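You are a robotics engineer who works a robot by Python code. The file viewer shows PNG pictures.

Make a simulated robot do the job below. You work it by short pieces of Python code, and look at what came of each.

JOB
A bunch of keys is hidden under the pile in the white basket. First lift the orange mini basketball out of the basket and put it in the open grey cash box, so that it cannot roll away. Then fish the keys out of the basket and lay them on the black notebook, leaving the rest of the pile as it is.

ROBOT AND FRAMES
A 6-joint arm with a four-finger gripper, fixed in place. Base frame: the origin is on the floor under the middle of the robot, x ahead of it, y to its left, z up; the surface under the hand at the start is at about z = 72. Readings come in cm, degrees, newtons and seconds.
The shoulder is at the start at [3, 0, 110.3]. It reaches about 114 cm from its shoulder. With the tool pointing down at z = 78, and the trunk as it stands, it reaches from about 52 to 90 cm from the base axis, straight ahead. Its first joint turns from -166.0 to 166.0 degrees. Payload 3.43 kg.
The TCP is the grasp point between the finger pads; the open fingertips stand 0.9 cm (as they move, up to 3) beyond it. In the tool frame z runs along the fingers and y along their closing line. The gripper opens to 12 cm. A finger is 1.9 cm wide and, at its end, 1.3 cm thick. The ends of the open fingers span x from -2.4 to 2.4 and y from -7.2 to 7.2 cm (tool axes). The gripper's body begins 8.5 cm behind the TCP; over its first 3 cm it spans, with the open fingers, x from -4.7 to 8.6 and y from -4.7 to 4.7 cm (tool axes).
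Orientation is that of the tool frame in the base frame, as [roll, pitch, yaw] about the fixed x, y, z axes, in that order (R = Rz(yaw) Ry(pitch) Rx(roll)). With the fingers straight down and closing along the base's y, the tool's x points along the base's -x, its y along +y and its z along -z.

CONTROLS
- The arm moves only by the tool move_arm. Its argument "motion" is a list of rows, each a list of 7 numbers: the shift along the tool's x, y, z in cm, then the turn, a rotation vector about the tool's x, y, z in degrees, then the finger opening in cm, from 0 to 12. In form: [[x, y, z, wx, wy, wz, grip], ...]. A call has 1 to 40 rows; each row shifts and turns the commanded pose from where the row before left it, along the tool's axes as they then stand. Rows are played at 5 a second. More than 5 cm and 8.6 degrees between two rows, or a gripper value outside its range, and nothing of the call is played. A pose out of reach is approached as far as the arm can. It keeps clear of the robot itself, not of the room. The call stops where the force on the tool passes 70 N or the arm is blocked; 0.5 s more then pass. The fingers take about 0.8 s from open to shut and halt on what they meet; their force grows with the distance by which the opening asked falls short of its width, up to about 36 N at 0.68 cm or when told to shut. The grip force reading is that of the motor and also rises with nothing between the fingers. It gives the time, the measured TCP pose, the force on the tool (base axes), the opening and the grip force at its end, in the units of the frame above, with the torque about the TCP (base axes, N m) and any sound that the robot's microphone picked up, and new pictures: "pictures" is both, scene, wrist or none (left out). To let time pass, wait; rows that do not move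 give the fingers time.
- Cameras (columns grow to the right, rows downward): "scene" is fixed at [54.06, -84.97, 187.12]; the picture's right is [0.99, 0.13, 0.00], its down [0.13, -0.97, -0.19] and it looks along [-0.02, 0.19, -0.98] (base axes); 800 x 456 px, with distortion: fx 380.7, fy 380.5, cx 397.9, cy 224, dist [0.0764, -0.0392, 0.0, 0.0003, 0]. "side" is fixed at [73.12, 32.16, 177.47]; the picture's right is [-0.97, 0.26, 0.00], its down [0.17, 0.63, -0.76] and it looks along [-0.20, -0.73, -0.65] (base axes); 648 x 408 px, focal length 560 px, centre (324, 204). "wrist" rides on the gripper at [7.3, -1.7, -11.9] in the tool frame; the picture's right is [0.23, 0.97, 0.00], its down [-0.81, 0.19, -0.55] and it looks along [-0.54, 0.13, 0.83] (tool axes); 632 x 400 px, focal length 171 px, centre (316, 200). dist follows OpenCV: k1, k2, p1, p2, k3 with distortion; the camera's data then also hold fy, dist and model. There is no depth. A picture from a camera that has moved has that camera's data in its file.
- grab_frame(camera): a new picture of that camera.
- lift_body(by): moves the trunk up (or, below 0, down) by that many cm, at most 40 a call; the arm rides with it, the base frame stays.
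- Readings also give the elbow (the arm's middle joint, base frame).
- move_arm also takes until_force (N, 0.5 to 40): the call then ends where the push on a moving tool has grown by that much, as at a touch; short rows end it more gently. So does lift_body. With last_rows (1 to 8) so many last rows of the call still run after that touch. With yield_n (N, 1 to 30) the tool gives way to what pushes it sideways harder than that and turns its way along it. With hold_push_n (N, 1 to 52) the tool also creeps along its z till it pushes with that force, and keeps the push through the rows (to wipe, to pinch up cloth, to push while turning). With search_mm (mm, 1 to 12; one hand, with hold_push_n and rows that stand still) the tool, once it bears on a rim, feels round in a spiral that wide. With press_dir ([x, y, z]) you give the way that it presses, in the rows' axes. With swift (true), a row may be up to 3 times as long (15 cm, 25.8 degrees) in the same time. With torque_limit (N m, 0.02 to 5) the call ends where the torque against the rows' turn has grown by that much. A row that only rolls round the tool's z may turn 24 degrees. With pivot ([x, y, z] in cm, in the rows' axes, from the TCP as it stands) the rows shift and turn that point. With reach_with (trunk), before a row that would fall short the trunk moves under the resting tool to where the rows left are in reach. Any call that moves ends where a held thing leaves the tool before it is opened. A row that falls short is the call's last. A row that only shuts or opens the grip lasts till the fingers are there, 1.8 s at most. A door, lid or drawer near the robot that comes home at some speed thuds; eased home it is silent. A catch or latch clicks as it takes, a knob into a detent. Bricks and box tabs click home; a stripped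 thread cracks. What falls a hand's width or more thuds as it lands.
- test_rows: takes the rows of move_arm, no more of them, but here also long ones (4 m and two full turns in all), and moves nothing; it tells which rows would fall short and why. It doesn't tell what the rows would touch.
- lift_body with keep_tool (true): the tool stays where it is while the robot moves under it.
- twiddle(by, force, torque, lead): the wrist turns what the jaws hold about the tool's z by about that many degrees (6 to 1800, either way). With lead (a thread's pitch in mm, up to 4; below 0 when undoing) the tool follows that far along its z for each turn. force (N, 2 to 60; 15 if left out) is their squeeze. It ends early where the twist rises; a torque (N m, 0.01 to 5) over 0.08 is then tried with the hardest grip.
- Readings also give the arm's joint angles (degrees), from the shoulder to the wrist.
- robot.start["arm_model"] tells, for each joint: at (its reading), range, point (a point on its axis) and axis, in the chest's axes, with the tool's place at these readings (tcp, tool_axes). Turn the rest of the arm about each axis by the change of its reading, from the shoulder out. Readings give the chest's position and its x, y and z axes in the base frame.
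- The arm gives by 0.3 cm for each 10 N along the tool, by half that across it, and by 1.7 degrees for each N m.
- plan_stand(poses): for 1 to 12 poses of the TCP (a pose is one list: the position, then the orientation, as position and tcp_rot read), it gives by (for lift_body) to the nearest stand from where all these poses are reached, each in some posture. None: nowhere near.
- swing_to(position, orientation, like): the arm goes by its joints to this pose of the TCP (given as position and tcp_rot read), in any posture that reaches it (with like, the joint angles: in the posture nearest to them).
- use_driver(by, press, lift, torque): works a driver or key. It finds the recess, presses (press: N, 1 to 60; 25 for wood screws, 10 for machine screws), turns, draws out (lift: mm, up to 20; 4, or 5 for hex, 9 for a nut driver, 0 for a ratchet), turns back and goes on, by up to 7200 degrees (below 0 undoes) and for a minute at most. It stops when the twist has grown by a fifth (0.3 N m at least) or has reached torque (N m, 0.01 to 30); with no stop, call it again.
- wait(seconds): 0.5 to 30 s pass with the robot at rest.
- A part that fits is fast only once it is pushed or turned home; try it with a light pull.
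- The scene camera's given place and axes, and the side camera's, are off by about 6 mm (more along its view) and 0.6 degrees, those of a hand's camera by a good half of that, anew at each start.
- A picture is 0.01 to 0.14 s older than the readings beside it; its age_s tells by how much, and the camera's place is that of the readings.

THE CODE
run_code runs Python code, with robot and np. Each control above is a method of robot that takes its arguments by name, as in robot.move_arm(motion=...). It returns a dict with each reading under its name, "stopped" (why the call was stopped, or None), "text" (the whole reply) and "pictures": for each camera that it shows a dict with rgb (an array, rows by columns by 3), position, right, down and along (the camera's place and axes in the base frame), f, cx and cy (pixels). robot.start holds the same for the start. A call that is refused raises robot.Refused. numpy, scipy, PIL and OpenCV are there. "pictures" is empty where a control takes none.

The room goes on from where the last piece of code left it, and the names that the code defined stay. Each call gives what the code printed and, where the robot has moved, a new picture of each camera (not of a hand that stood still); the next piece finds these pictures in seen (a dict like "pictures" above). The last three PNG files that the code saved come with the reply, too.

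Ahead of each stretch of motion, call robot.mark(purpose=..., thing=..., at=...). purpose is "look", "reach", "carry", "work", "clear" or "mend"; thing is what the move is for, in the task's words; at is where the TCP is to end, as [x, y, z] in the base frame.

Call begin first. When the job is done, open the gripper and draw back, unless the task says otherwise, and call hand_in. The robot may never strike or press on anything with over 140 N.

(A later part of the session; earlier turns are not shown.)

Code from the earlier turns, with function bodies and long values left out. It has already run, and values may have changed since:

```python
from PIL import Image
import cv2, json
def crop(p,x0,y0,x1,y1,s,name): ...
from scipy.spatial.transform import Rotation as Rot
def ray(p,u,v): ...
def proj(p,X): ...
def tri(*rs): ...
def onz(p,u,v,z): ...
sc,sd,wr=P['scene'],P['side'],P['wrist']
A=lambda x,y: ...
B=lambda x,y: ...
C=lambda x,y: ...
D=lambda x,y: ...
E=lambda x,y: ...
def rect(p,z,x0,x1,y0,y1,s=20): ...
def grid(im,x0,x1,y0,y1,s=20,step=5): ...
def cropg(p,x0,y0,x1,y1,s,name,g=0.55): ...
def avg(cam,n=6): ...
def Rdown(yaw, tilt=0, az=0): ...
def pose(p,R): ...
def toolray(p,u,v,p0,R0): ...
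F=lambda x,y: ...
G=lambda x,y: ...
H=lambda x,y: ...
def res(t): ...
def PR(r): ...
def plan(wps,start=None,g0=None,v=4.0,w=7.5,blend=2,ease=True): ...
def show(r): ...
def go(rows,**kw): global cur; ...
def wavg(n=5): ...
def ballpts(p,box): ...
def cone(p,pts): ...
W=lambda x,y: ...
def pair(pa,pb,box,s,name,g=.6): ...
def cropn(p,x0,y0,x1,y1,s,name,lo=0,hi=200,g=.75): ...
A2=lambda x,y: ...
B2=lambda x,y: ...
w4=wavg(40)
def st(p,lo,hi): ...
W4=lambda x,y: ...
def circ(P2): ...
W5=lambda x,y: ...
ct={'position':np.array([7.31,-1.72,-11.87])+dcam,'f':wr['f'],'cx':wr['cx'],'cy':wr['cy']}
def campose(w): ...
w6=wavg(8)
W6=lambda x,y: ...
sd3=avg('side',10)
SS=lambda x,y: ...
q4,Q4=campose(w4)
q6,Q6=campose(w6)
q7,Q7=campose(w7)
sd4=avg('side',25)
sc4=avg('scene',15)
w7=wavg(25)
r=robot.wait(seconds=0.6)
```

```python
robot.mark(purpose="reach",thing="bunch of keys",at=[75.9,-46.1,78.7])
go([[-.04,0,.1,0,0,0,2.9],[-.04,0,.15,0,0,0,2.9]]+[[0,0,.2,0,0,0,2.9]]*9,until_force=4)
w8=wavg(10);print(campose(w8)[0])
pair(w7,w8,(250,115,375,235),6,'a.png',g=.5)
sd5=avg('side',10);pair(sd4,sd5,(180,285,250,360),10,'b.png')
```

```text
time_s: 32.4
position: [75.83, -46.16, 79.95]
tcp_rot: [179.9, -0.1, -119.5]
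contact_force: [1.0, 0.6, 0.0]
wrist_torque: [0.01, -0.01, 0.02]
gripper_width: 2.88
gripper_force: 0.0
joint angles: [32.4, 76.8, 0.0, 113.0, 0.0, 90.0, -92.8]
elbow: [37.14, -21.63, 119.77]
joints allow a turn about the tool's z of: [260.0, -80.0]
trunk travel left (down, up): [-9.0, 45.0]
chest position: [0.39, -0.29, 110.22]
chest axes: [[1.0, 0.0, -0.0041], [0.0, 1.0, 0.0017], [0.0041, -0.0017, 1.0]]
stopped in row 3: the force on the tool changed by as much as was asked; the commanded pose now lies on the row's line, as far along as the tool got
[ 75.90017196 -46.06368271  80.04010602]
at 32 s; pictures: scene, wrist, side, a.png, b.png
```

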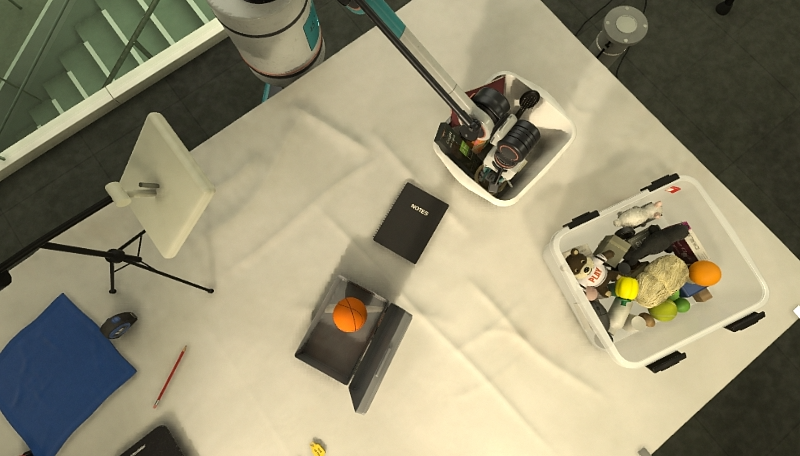

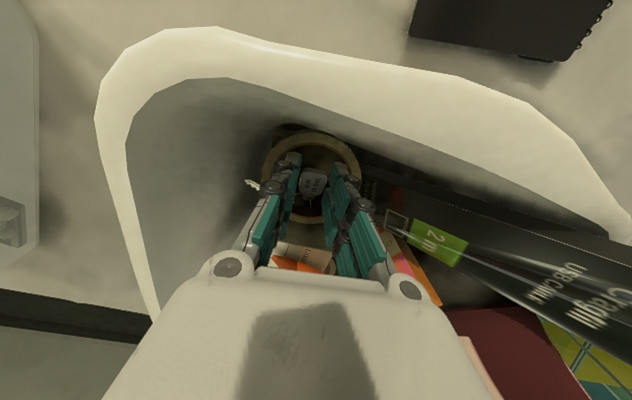

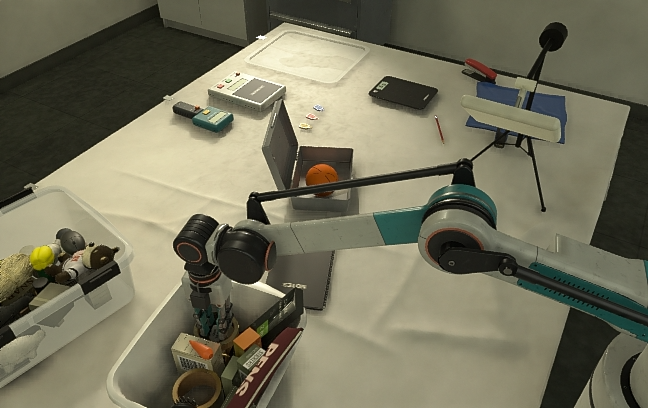

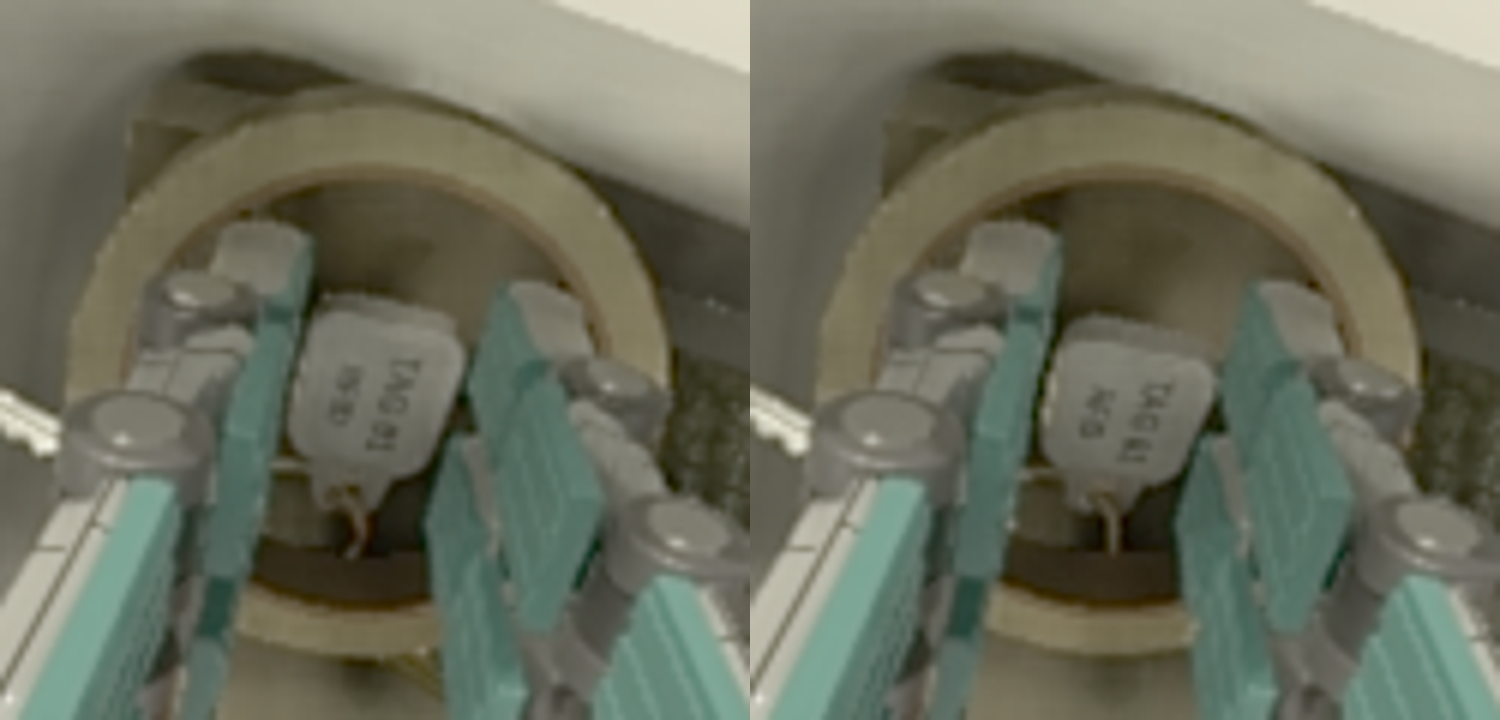

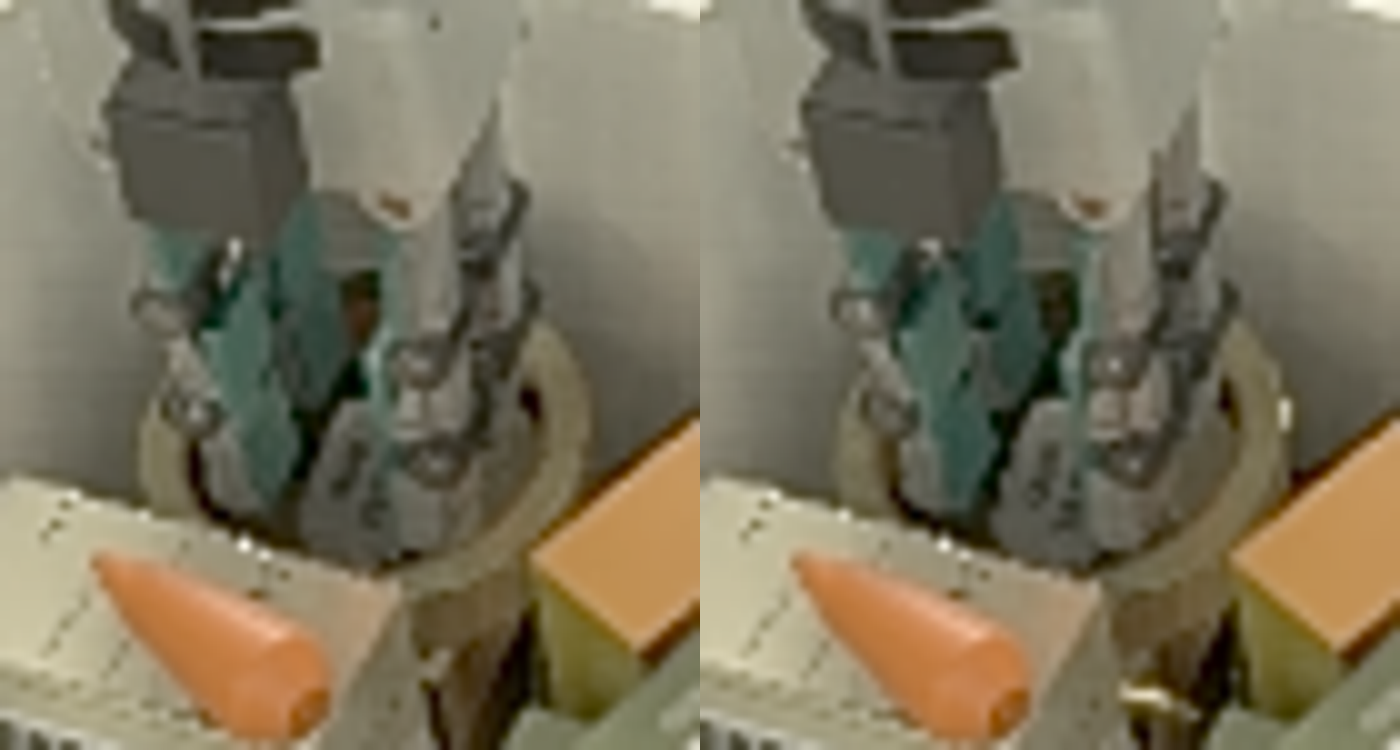

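```python
sd5=avg('side',25);w8=wavg(25);q8,Q8=campose(w8)
def up(p,box,s,hi=150,g=.65):
    a=np.clip(np.asarray(p['rgb'],float)/hi,0,1)**g*255
    return np.array(Image.fromarray(a.astype(np.uint8)).crop(box).resize(((box[2]-box[0])*s,(box[3]-box[1])*s),Image.LANCZOS))
def draw(im,p,box,s,Xs,col,closed=True):
    uv=(proj(p,np.array(Xs))+.5-box[:2])*s
    cv2.polylines(im,[uv.astype(np.int32)],closed,col,1,cv2.LINE_AA)
sdc=dict(sd);sdc['cx']=sd['cx']-1.6
th=np.linspace(0,2*np.pi,60)
def ring(c,r): return np.array(c)+r*np.stack([np.cos(th),np.sin(th),0*th],1)
def fingers(o):
    L=[]
    for sy in(1,-1):
        for x in(2.4,-2.4):
            L.append([(x,sy*o/2,.3),(x,sy*o/2,2.95),(x,sy*(o/2+.5),2.9),(x,sy*(o/2+1.28),2.15),(x,sy*(o/2+1.1),.3)])
    return L
for p,pic,box,s,nm in[(sdc,sd5,(188,300,245,362),17,'a.png'),(w8,w8,(255,120,370,232),10,'b.png')]:
    im=up(pic,box,s,hi=130)
    for L in fingers(2.87): draw(im,p,box,s,q8+Q8.apply(L),(255,0,0))
    for r_ in(3.85,4.78): draw(im,p,box,s,q8+Q8.apply(ring([-.02,-.03,1.95],r_)),(0,0,255))
    Image.fromarray(im).save(nm)
sc5=avg('scene',12);pair(sc4,sc5,(465,140,535,210),10,'c.png')
```

```text
at 32 s; pictures: a.png, b.png, c.png
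```

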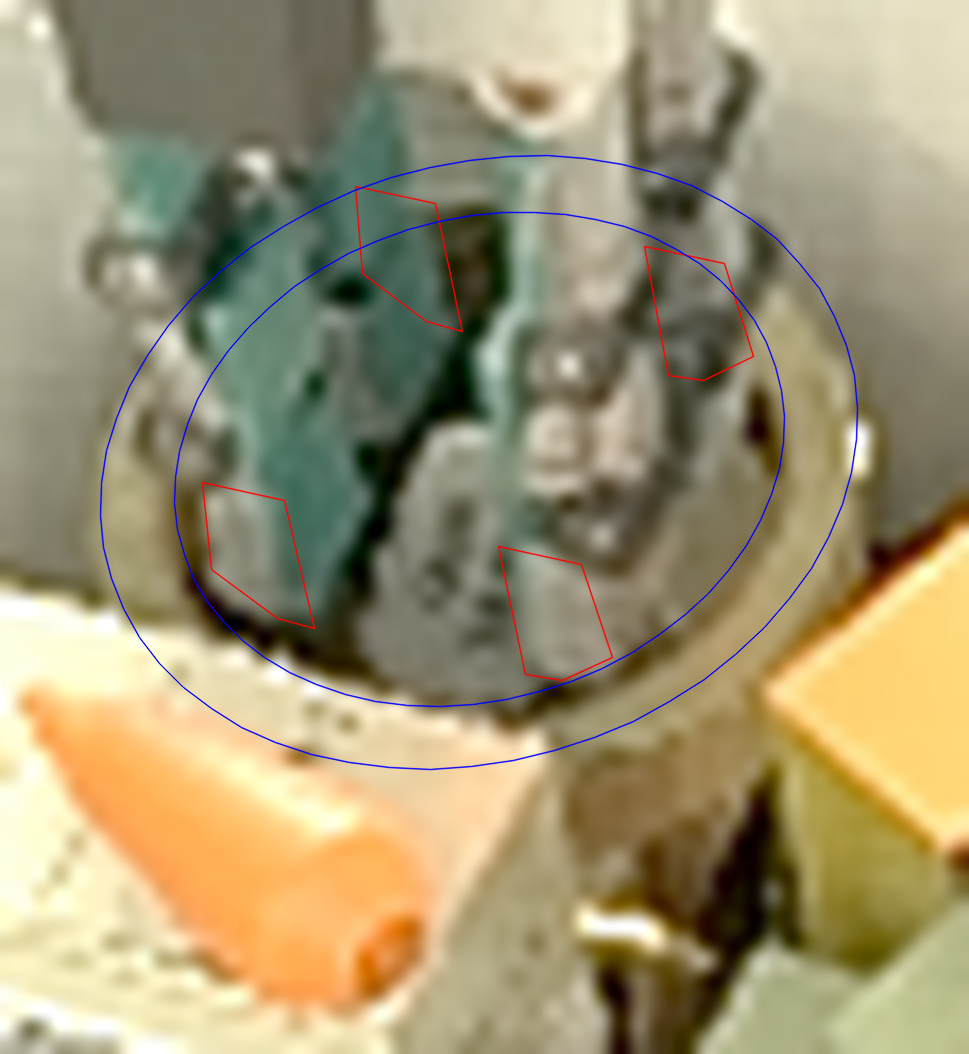

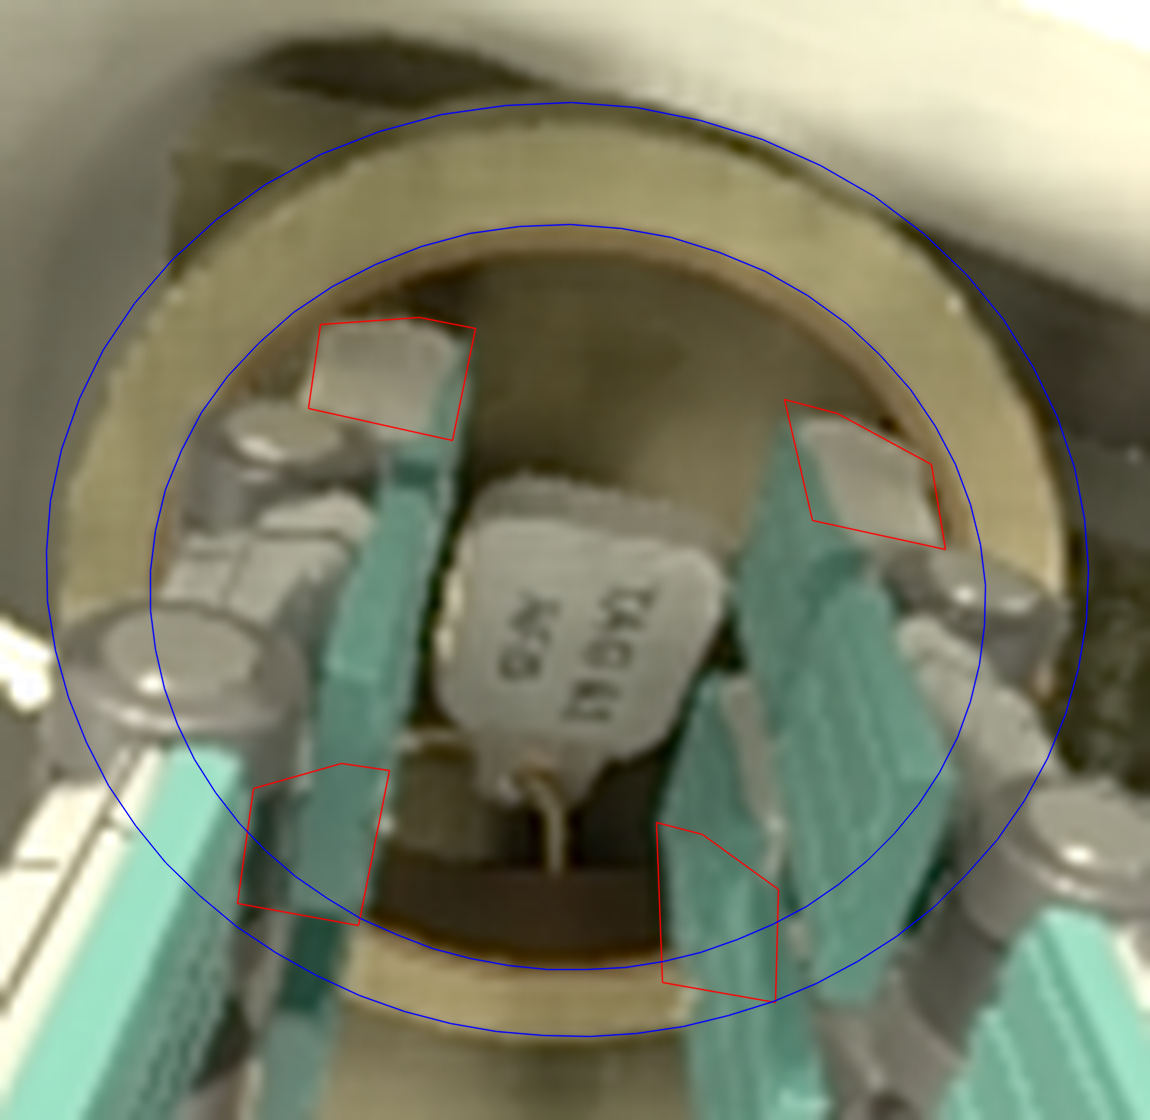

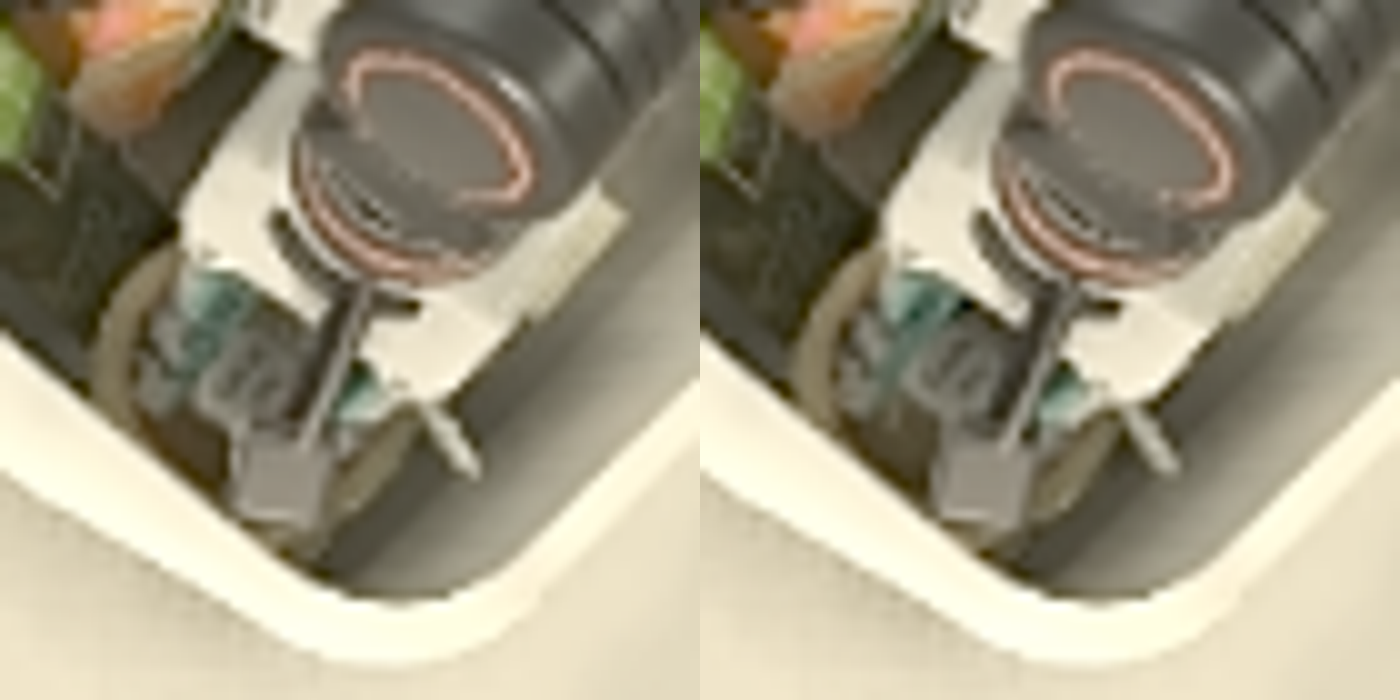

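```python
W8=lambda x,y:(255+x/10-.5,120+y/10-.5);S8=lambda x,y:(188+x/17-.5,300+y/17-.5)
def T8(a,b):
    X,e=tri(ray(w8,*W8(*a)),ray(sdc,*S8(*b)));return X,e,Q8.inv().apply(X-q8).round(2)
print('front-left',T8((478,525),(438,428)))
print('RFID',T8((528,637),(449,548)))
print('rear-left',T8((440,705),(365,640)))
print('tip rear-left check',tri(ray(w8,*W8(390,770)),ray(sdc,*S8(305,610)))[0]-q8)
for q,z in[((462,560),2.7),((436,670),3.2),((727,595),2.7),((675,720),3.2)]:
    print(q,onz(ct,*W8(*q),z))
for q in[(467,345),(792,425),(703,678),(657,822)]: print('pad',onz(ct,*W8(*q),2.95))
inner8=[(160,560),(185,440),(250,350),(330,287),(440,243),(560,225),(690,243),(800,295),(900,385),(955,480),(968,545),(355,915),(440,950),(550,967),(670,960)]
outer8=[(60,590),(80,450),(150,320),(280,200),(420,140),(560,122),(720,150),(860,220),(960,315),(1040,450),(1065,580),(350,998),(450,1027),(560,1040),(680,1025)]
for z in(1.9,2.2,2.5): print(z,circ([onz(ct,*W8(*q),z) for q in inner8]),circ([onz(ct,*W8(*q),z) for q in outer8]))
pair(sd4,sd5,(200,335,245,375),16,'a.png',g=.5)
```

```text
front-left (array([ 76.45, -47.17,  77.37]), [0.03, 0.03], array([ 0.69, -1.04,  2.67]))
RFID (array([ 76.52, -45.65,  76.84]), [0.01, 0.01], array([-0.67, -0.35,  3.2 ]))
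rear-left (array([ 77.75, -44.89,  76.34]), [0.0, 0.0], array([-1.94, -1.05,  3.69]))
tip rear-left check [ 2.41982804  1.25368271 -2.76010602]
(462, 560) [ 0.26 -1.15  2.7 ]
(436, 670) [-1.25 -1.17  3.2 ]
(727, 595) [0.49 1.4  2.7 ]
(675, 720) [-1.27  1.35  3.2 ]
pad [ 2.23 -1.48  2.95]
pad [2.19 1.57 2.95]
pad [-0.58  1.46  2.95]
pad [-2.39  1.43  2.95]
1.9 (array([ 0.  , -0.06,  3.81]), np.float64(0.08)) (array([-0.11, -0.06,  4.67]), np.float64(0.06))
2.2 (array([-0.16, -0.04,  3.89]), np.float64(0.08)) (array([-0.28, -0.04,  4.77]), np.float64(0.07))
2.5 (array([-0.32, -0.01,  3.98]), np.float64(0.08)) (array([-0.44, -0.01,  4.87]), np.float64(0.07))
at 32 s; pictures: a.png
```

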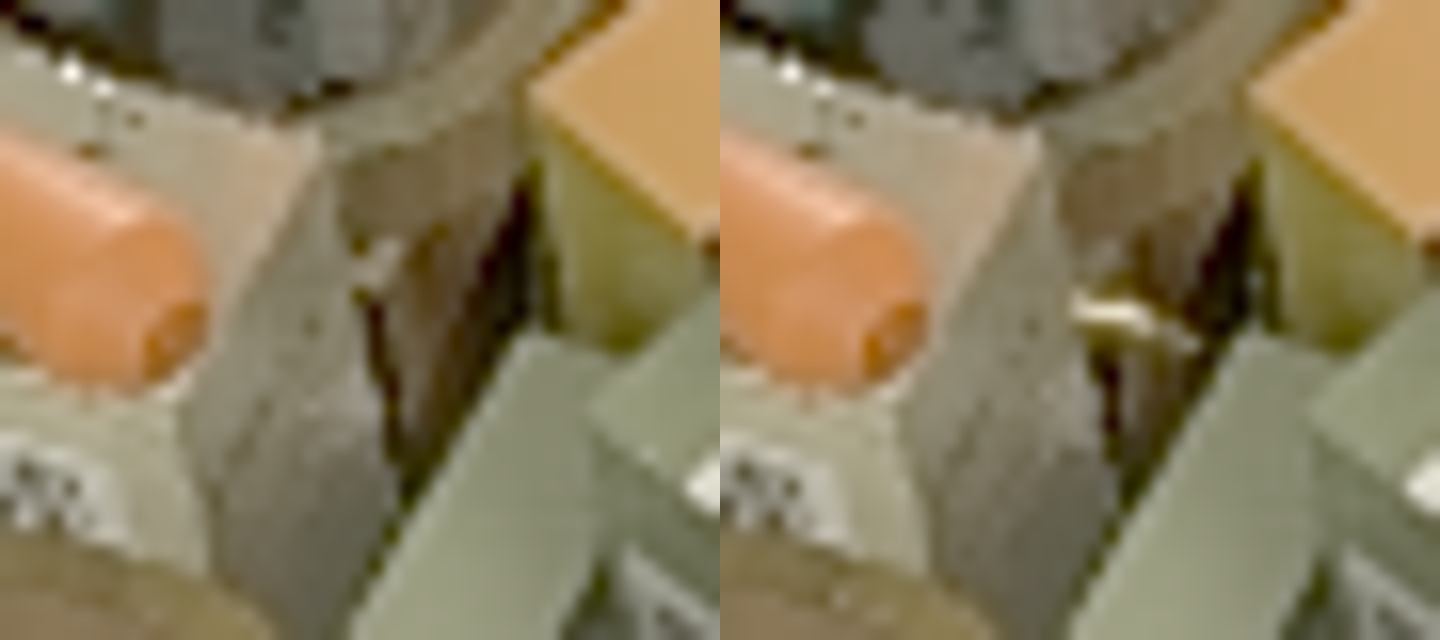

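```python
piv=np.array([-2.4,0,2.95])
def rows_from(poses,g):
    rows=[]
    for (pa,Ra),(pb,Rb_) in zip(poses[:-1],poses[1:]):
        rows.append([*map(float,Ra.inv().apply(pb-pa)),*map(float,np.degrees((Ra.inv()*Rb_).as_rotvec())),g])
    return rows
poses=[(np.zeros(3),Rot.identity())]
for th_,c in[(2,(-2.38,0.02,2.7)),(6,(-2.15,.04,2.55)),(11,(-1.85,.06,2.5)),(16,(-1.5,.08,2.5)),(21,(-1.2,.1,2.5)),(25.5,(-.95,.1,2.55)),(28,(-.85,.1,2.6))]:
    R=Rot.from_euler('y',th_,degrees=True);poses.append((np.array(c)-R.apply(piv),R))
rows1=rows_from(poses,2.9)
pe,Re=poses[-1]
print(robot.test_rows(motion=rows1+[[*map(float,Re.inv().apply([0,0,1.6])),0,0,0,2.9]])['text'])
Pf=q8+Q8.apply(pe+[0,0,1.4]);Rf=Q8*Re
print('tcp',Pf,'wrist',Pf+Rf.apply([0,0,-24.3]))
for q in[(-4.7,3,-8.5),(-4.7,-3,-8.5),(-6.2,0,-11.5),(-2.6,3.3,-3.7),(2.4,0,3)]: print(q,(Pf+Rf.apply(q)).round(1))
print('pens far corner',onz(sc,*A(512,128),90),onz(sc,*A(512,128),93))
```

```text
every row is in reach
tcp [ 75.8690072  -45.91311619  79.77193631] wrist [ 81.60833723 -36.02620731 101.21486344]
(-4.7, 3, -8.5) [ 77.3 -37.4  85.1]
(-4.7, -3, -8.5) [ 82.5 -40.3  85. ]
(-6.2, 0, -11.5) [ 81.3 -36.5  87. ]
(-2.6, 3.3, -3.7) [ 75.  -40.8  81.8]
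(2.4, 0, 3) [ 74.1 -49.   78.3]
pens far corner [ 75.6  -20.59  90.  ] [ 74.93 -22.58  93.  ]
at 32 s; pictures: scene, wrist, side
```

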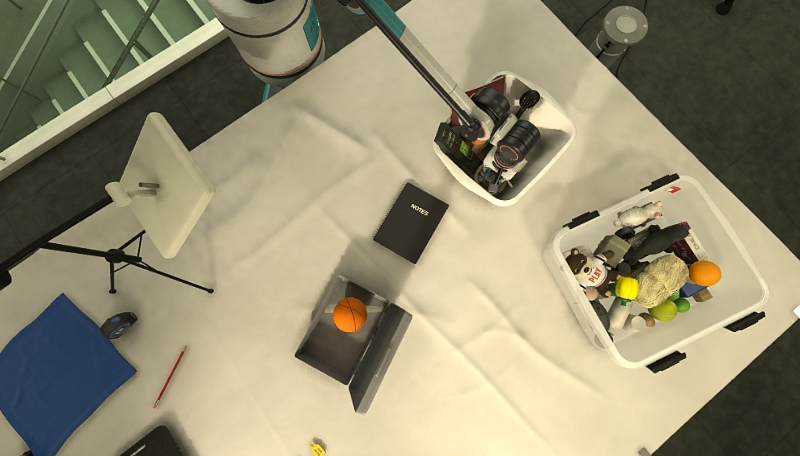

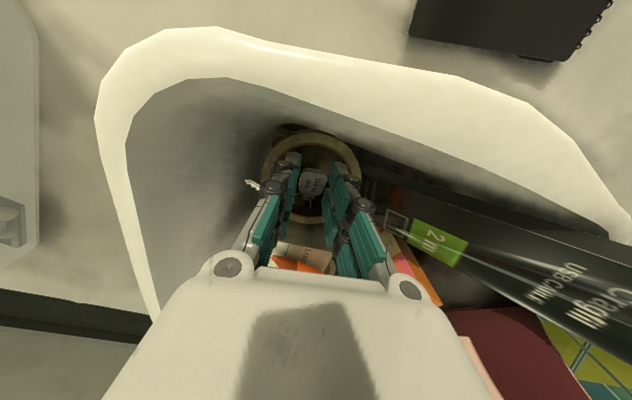

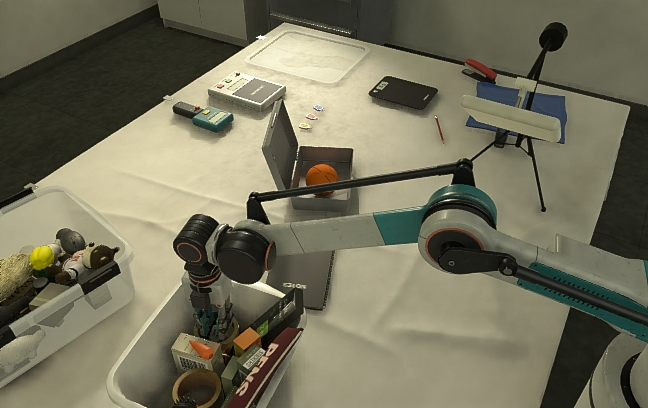

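```python
robot.mark(purpose="mend",thing="bunch of keys",at=[float(x) for x in Pf])
half=[[x/2 for x in r[:6]]+[r[6]] for r in rows1 for _ in(0,1)]
go(half,until_force=5)
w9=wavg(20);q9,Q9=campose(w9);print(q9,Q8.inv().apply(q9+Q9.apply(piv)-q8))
sd6=avg('side',20)
Image.fromarray(up(w9,(250,130,380,270),8,hi=140)).save('a.png')
pair(sd5,sd6,(160,280,250,380),8,'b.png')
```

```text
time_s: 35.6
position: [75.9, -45.75, 81.29]
tcp_rot: [180.0, -27.8, -119.7]
contact_force: [0.4, -0.7, 0.0]
wrist_torque: [0.02, -0.03, 0.01]
gripper_width: 2.88
gripper_force: 0.0
joint angles: [24.6, 78.3, 0.0, 114.0, -27.6, 92.0, -85.5]
elbow: [39.88, -16.84, 118.85]
joints allow a turn about the tool's z of: [250.0, -80.0]
trunk travel left (down, up): [-9.0, 45.0]
chest position: [0.42, -0.24, 110.23]
chest axes: [[1.0, 0.0, -0.0043], [0.0, 1.0, 0.0013], [0.0043, -0.0013, 1.0]]
[ 75.97157025 -45.75723651  81.32021169] [-1.05019819  0.07623739  2.44830748]
at 36 s; pictures: scene, wrist, side, a.png, b.png
```

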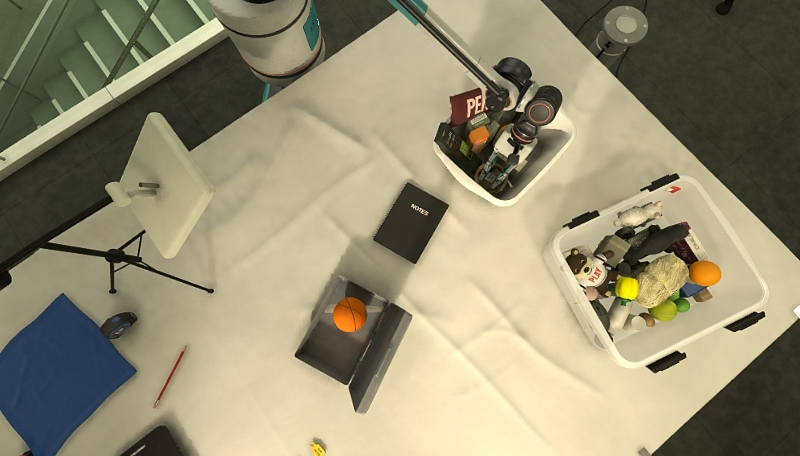

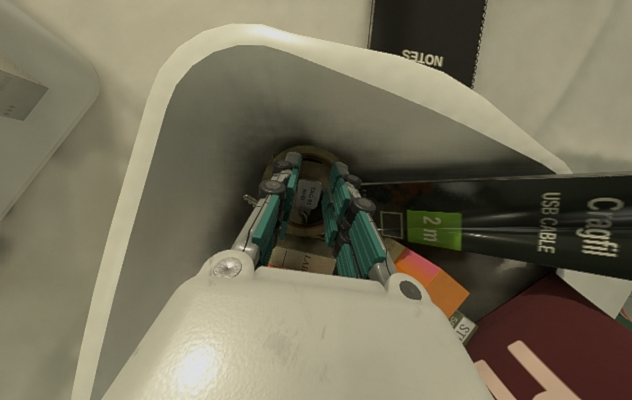

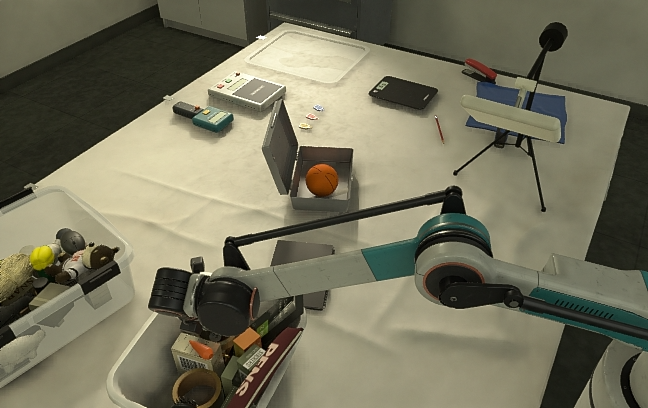

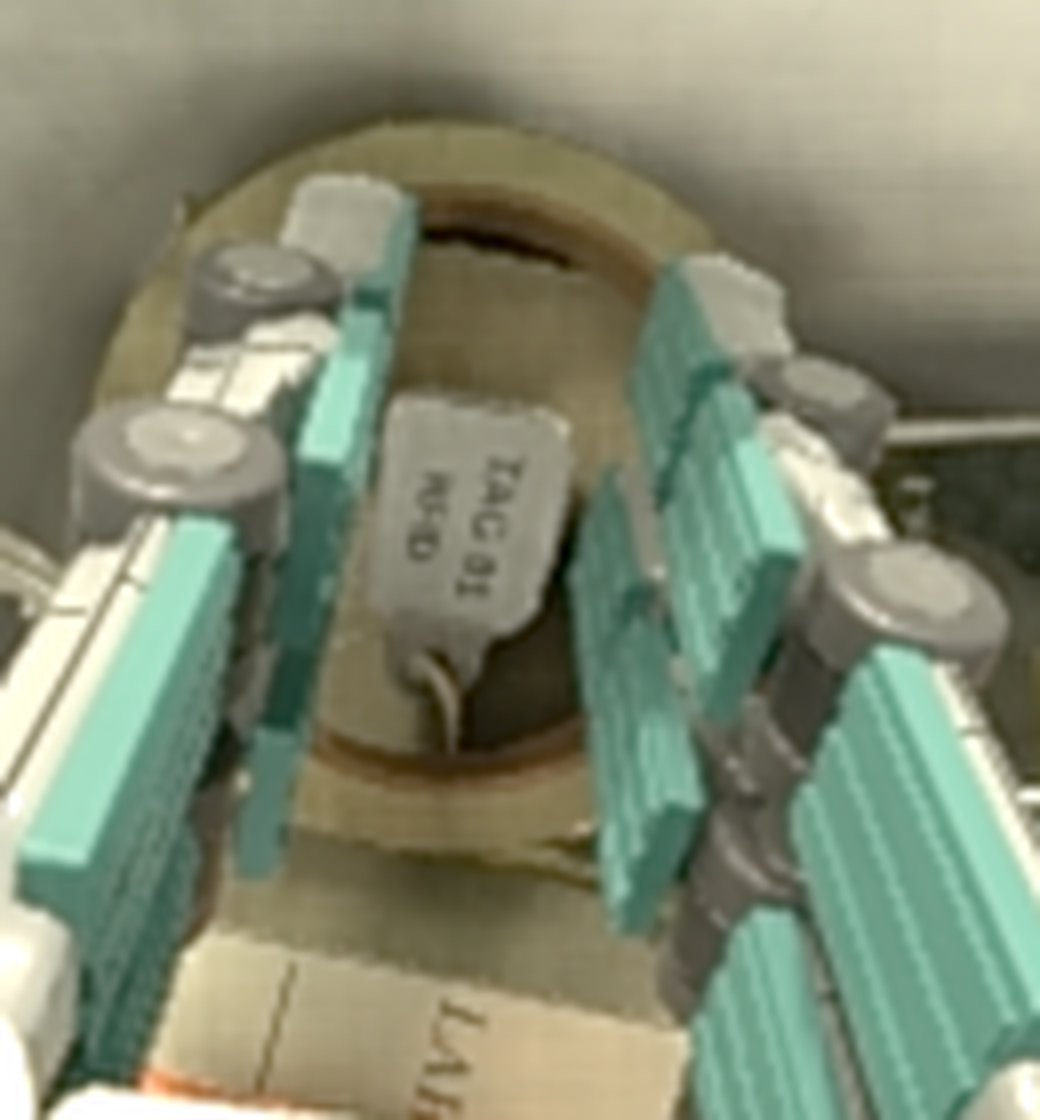

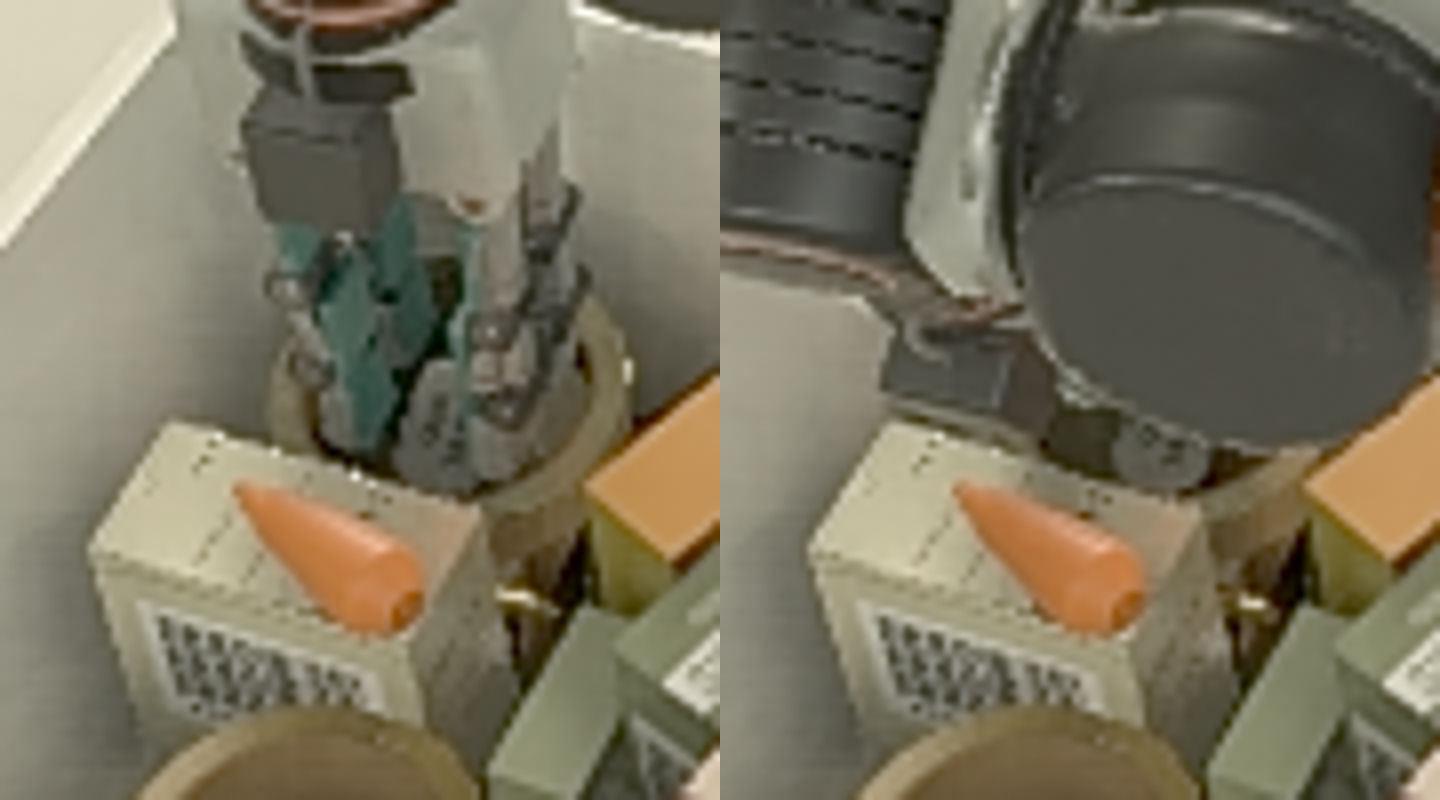

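```python
W9=lambda x,y:(250+x/8-.5,130+y/8-.5)
for n,a,b in[('hole',(425,662),(537,775)),('RFID',(430,517),(528,637)),('T',(516,468),(647,595))]:
    X,e=tri(ray(w9,*W9(*a)),ray(w8,*W8(*b)));print(n,X,e,Q8.inv().apply(X-q8).round(2),Q9.inv().apply(X-q9).round(2))
for q in[(384,430),(367,590),(571,440),(540,590),(480,402)]:
    print(q,onz(ct,*W9(*q),3.85))
for q in[(613,468),(571,578)]: print('pad',onz(ct,*W9(*q),2.95))
X,e=tri(ray(w9,*W9(600,868)),ray(sdc,160+(1250-720)/8,280+604/8));print('key2',X,e,Q8.inv().apply(X-q8).round(2))
```

```text
hole [ 77.18 -43.6   76.03] [0.09, 0.09] [-2.78  0.08  4.01] [-4.66  0.01  3.52]
RFID [ 76.52 -45.67  76.85] [0.02, 0.02] [-0.65 -0.36  3.19] [-2.39 -0.43  3.79]
T [ 75.21 -45.96  77.21] [0.03, 0.03] [0.25 0.64 2.83] [-1.43  0.56  3.89]
(384, 430) [-1.25 -1.29  3.85]
(367, 590) [-3.83 -1.09  3.85]
(571, 440) [-0.83  1.14  3.85]
(540, 590) [-3.27  1.3   3.85]
(480, 402) [-0.56 -0.15  3.85]
pad [-0.63  1.61  2.95]
pad [-2.38  1.51  2.95]
key2 [ 75.26 -39.73  75.65] [0.49, 0.49] [-5.2   3.66  4.4 ]
at 36 s; pictures: none, as the robot has not moved
```

```python
dv=Q9.inv().apply(Q8.apply([0.04,-.03,1.55]))
robot.mark(purpose="reach",thing="bunch of keys",at=[float(x) for x in q9+Q9.apply(dv)])
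go([[*map(float,dv/6),0,0,0,2.9]]*6,until_force=3)
w10=wavg(15);q10,Q10=campose(w10);print(q10,Q8.inv().apply(q10+Q10.apply(piv)-q8))
Image.fromarray(up(w10,(250,130,380,270),8,hi=140)).save('a.png')
```

```text
time_s: 37.1
position: [75.88, -46.02, 79.75]
tcp_rot: [-179.9, -27.7, -119.6]
contact_force: [-0.2, -0.2, -0.1]
wrist_torque: [0.01, 0.01, -0.02]
gripper_width: 2.88
gripper_force: 0.0
joint angles: [24.7, 80.0, 0.0, 114.3, -27.6, 92.0, -85.6]
elbow: [40.25, -17.12, 117.25]
joints allow a turn about the tool's z of: [250.0, -80.0]
trunk travel left (down, up): [-9.0, 45.0]
chest position: [0.42, -0.26, 110.22]
chest axes: [[1.0, 0.0, -0.0044], [0.0, 1.0, 0.0014], [0.0044, -0.0014, 1.0]]
[ 76.1828978  -45.91235881  79.74224506] [-1.02704153 -0.19023071  4.02376551]
at 37 s; pictures: scene, wrist, side, a.png
```

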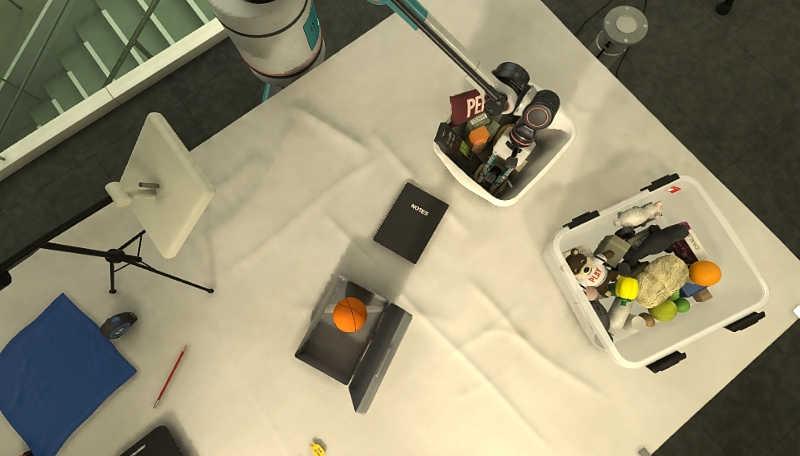

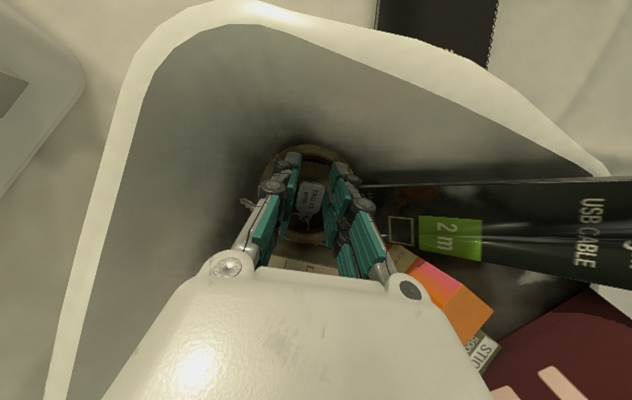

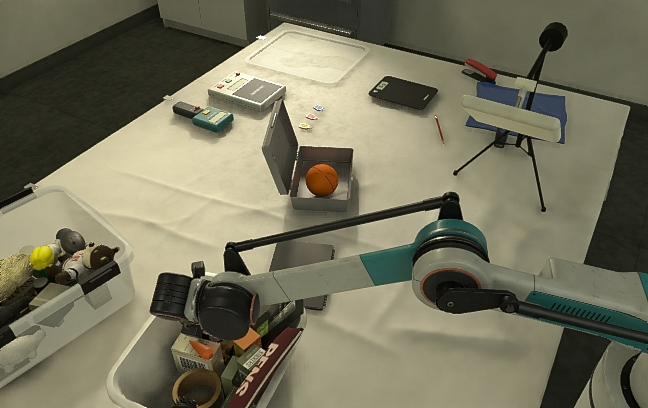

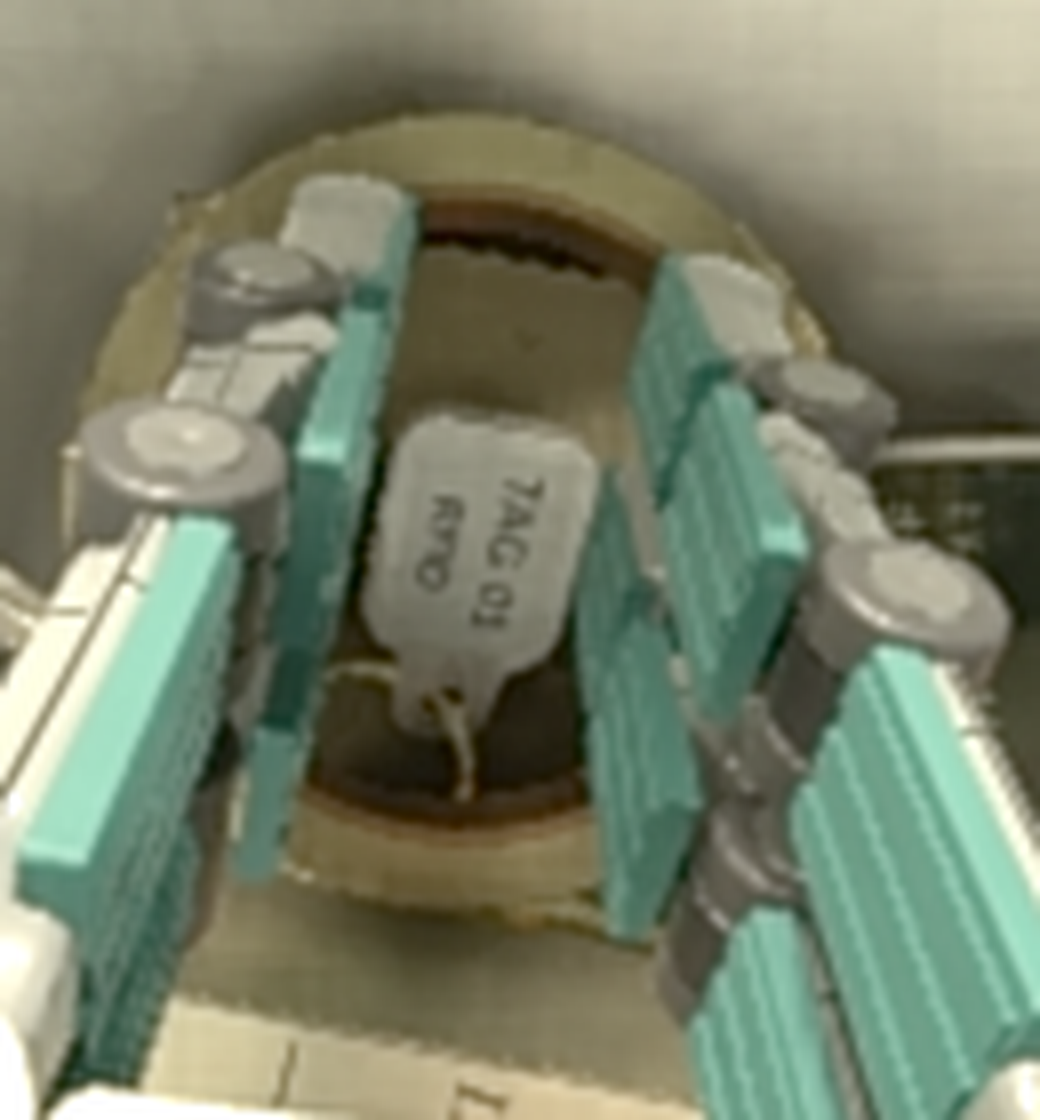

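```python
go([[0,0,0,0,0,0,g] for g in(2.4,1.85,1.85,1.85)])
w11=wavg(15);q11,Q11=campose(w11);sc6=avg('scene',12)
Image.fromarray(up(w11,(235,130,385,270),7,hi=140)).save('a.png')
Image.fromarray(up(sc6,(460,135,540,210),12,hi=200)).save('b.png')
```

```text
time_s: 38.5
position: [75.84, -45.9, 79.65]
tcp_rot: [179.9, -27.9, -119.6]
contact_force: [0.2, 0.5, 0.8]
mean force: [0.06, 0.29, 0.0]
wrist_torque: [0.02, -0.01, 0.04]
gripper_width: 2.6
gripper_force: 34.6
joint angles: [24.7, 80.1, 0.0, 114.4, -27.7, 92.1, -85.6]
elbow: [40.33, -17.13, 117.34]
joints allow a turn about the tool's z of: [250.0, -80.0]
trunk travel left (down, up): [-9.0, 45.0]
chest position: [0.42, -0.25, 110.23]
chest axes: [[1.0, 0.0, -0.0044], [0.0, 1.0, 0.0014], [0.0044, -0.0014, 1.0]]
at 39 s; pictures: scene, wrist, side, a.png, b.png
```

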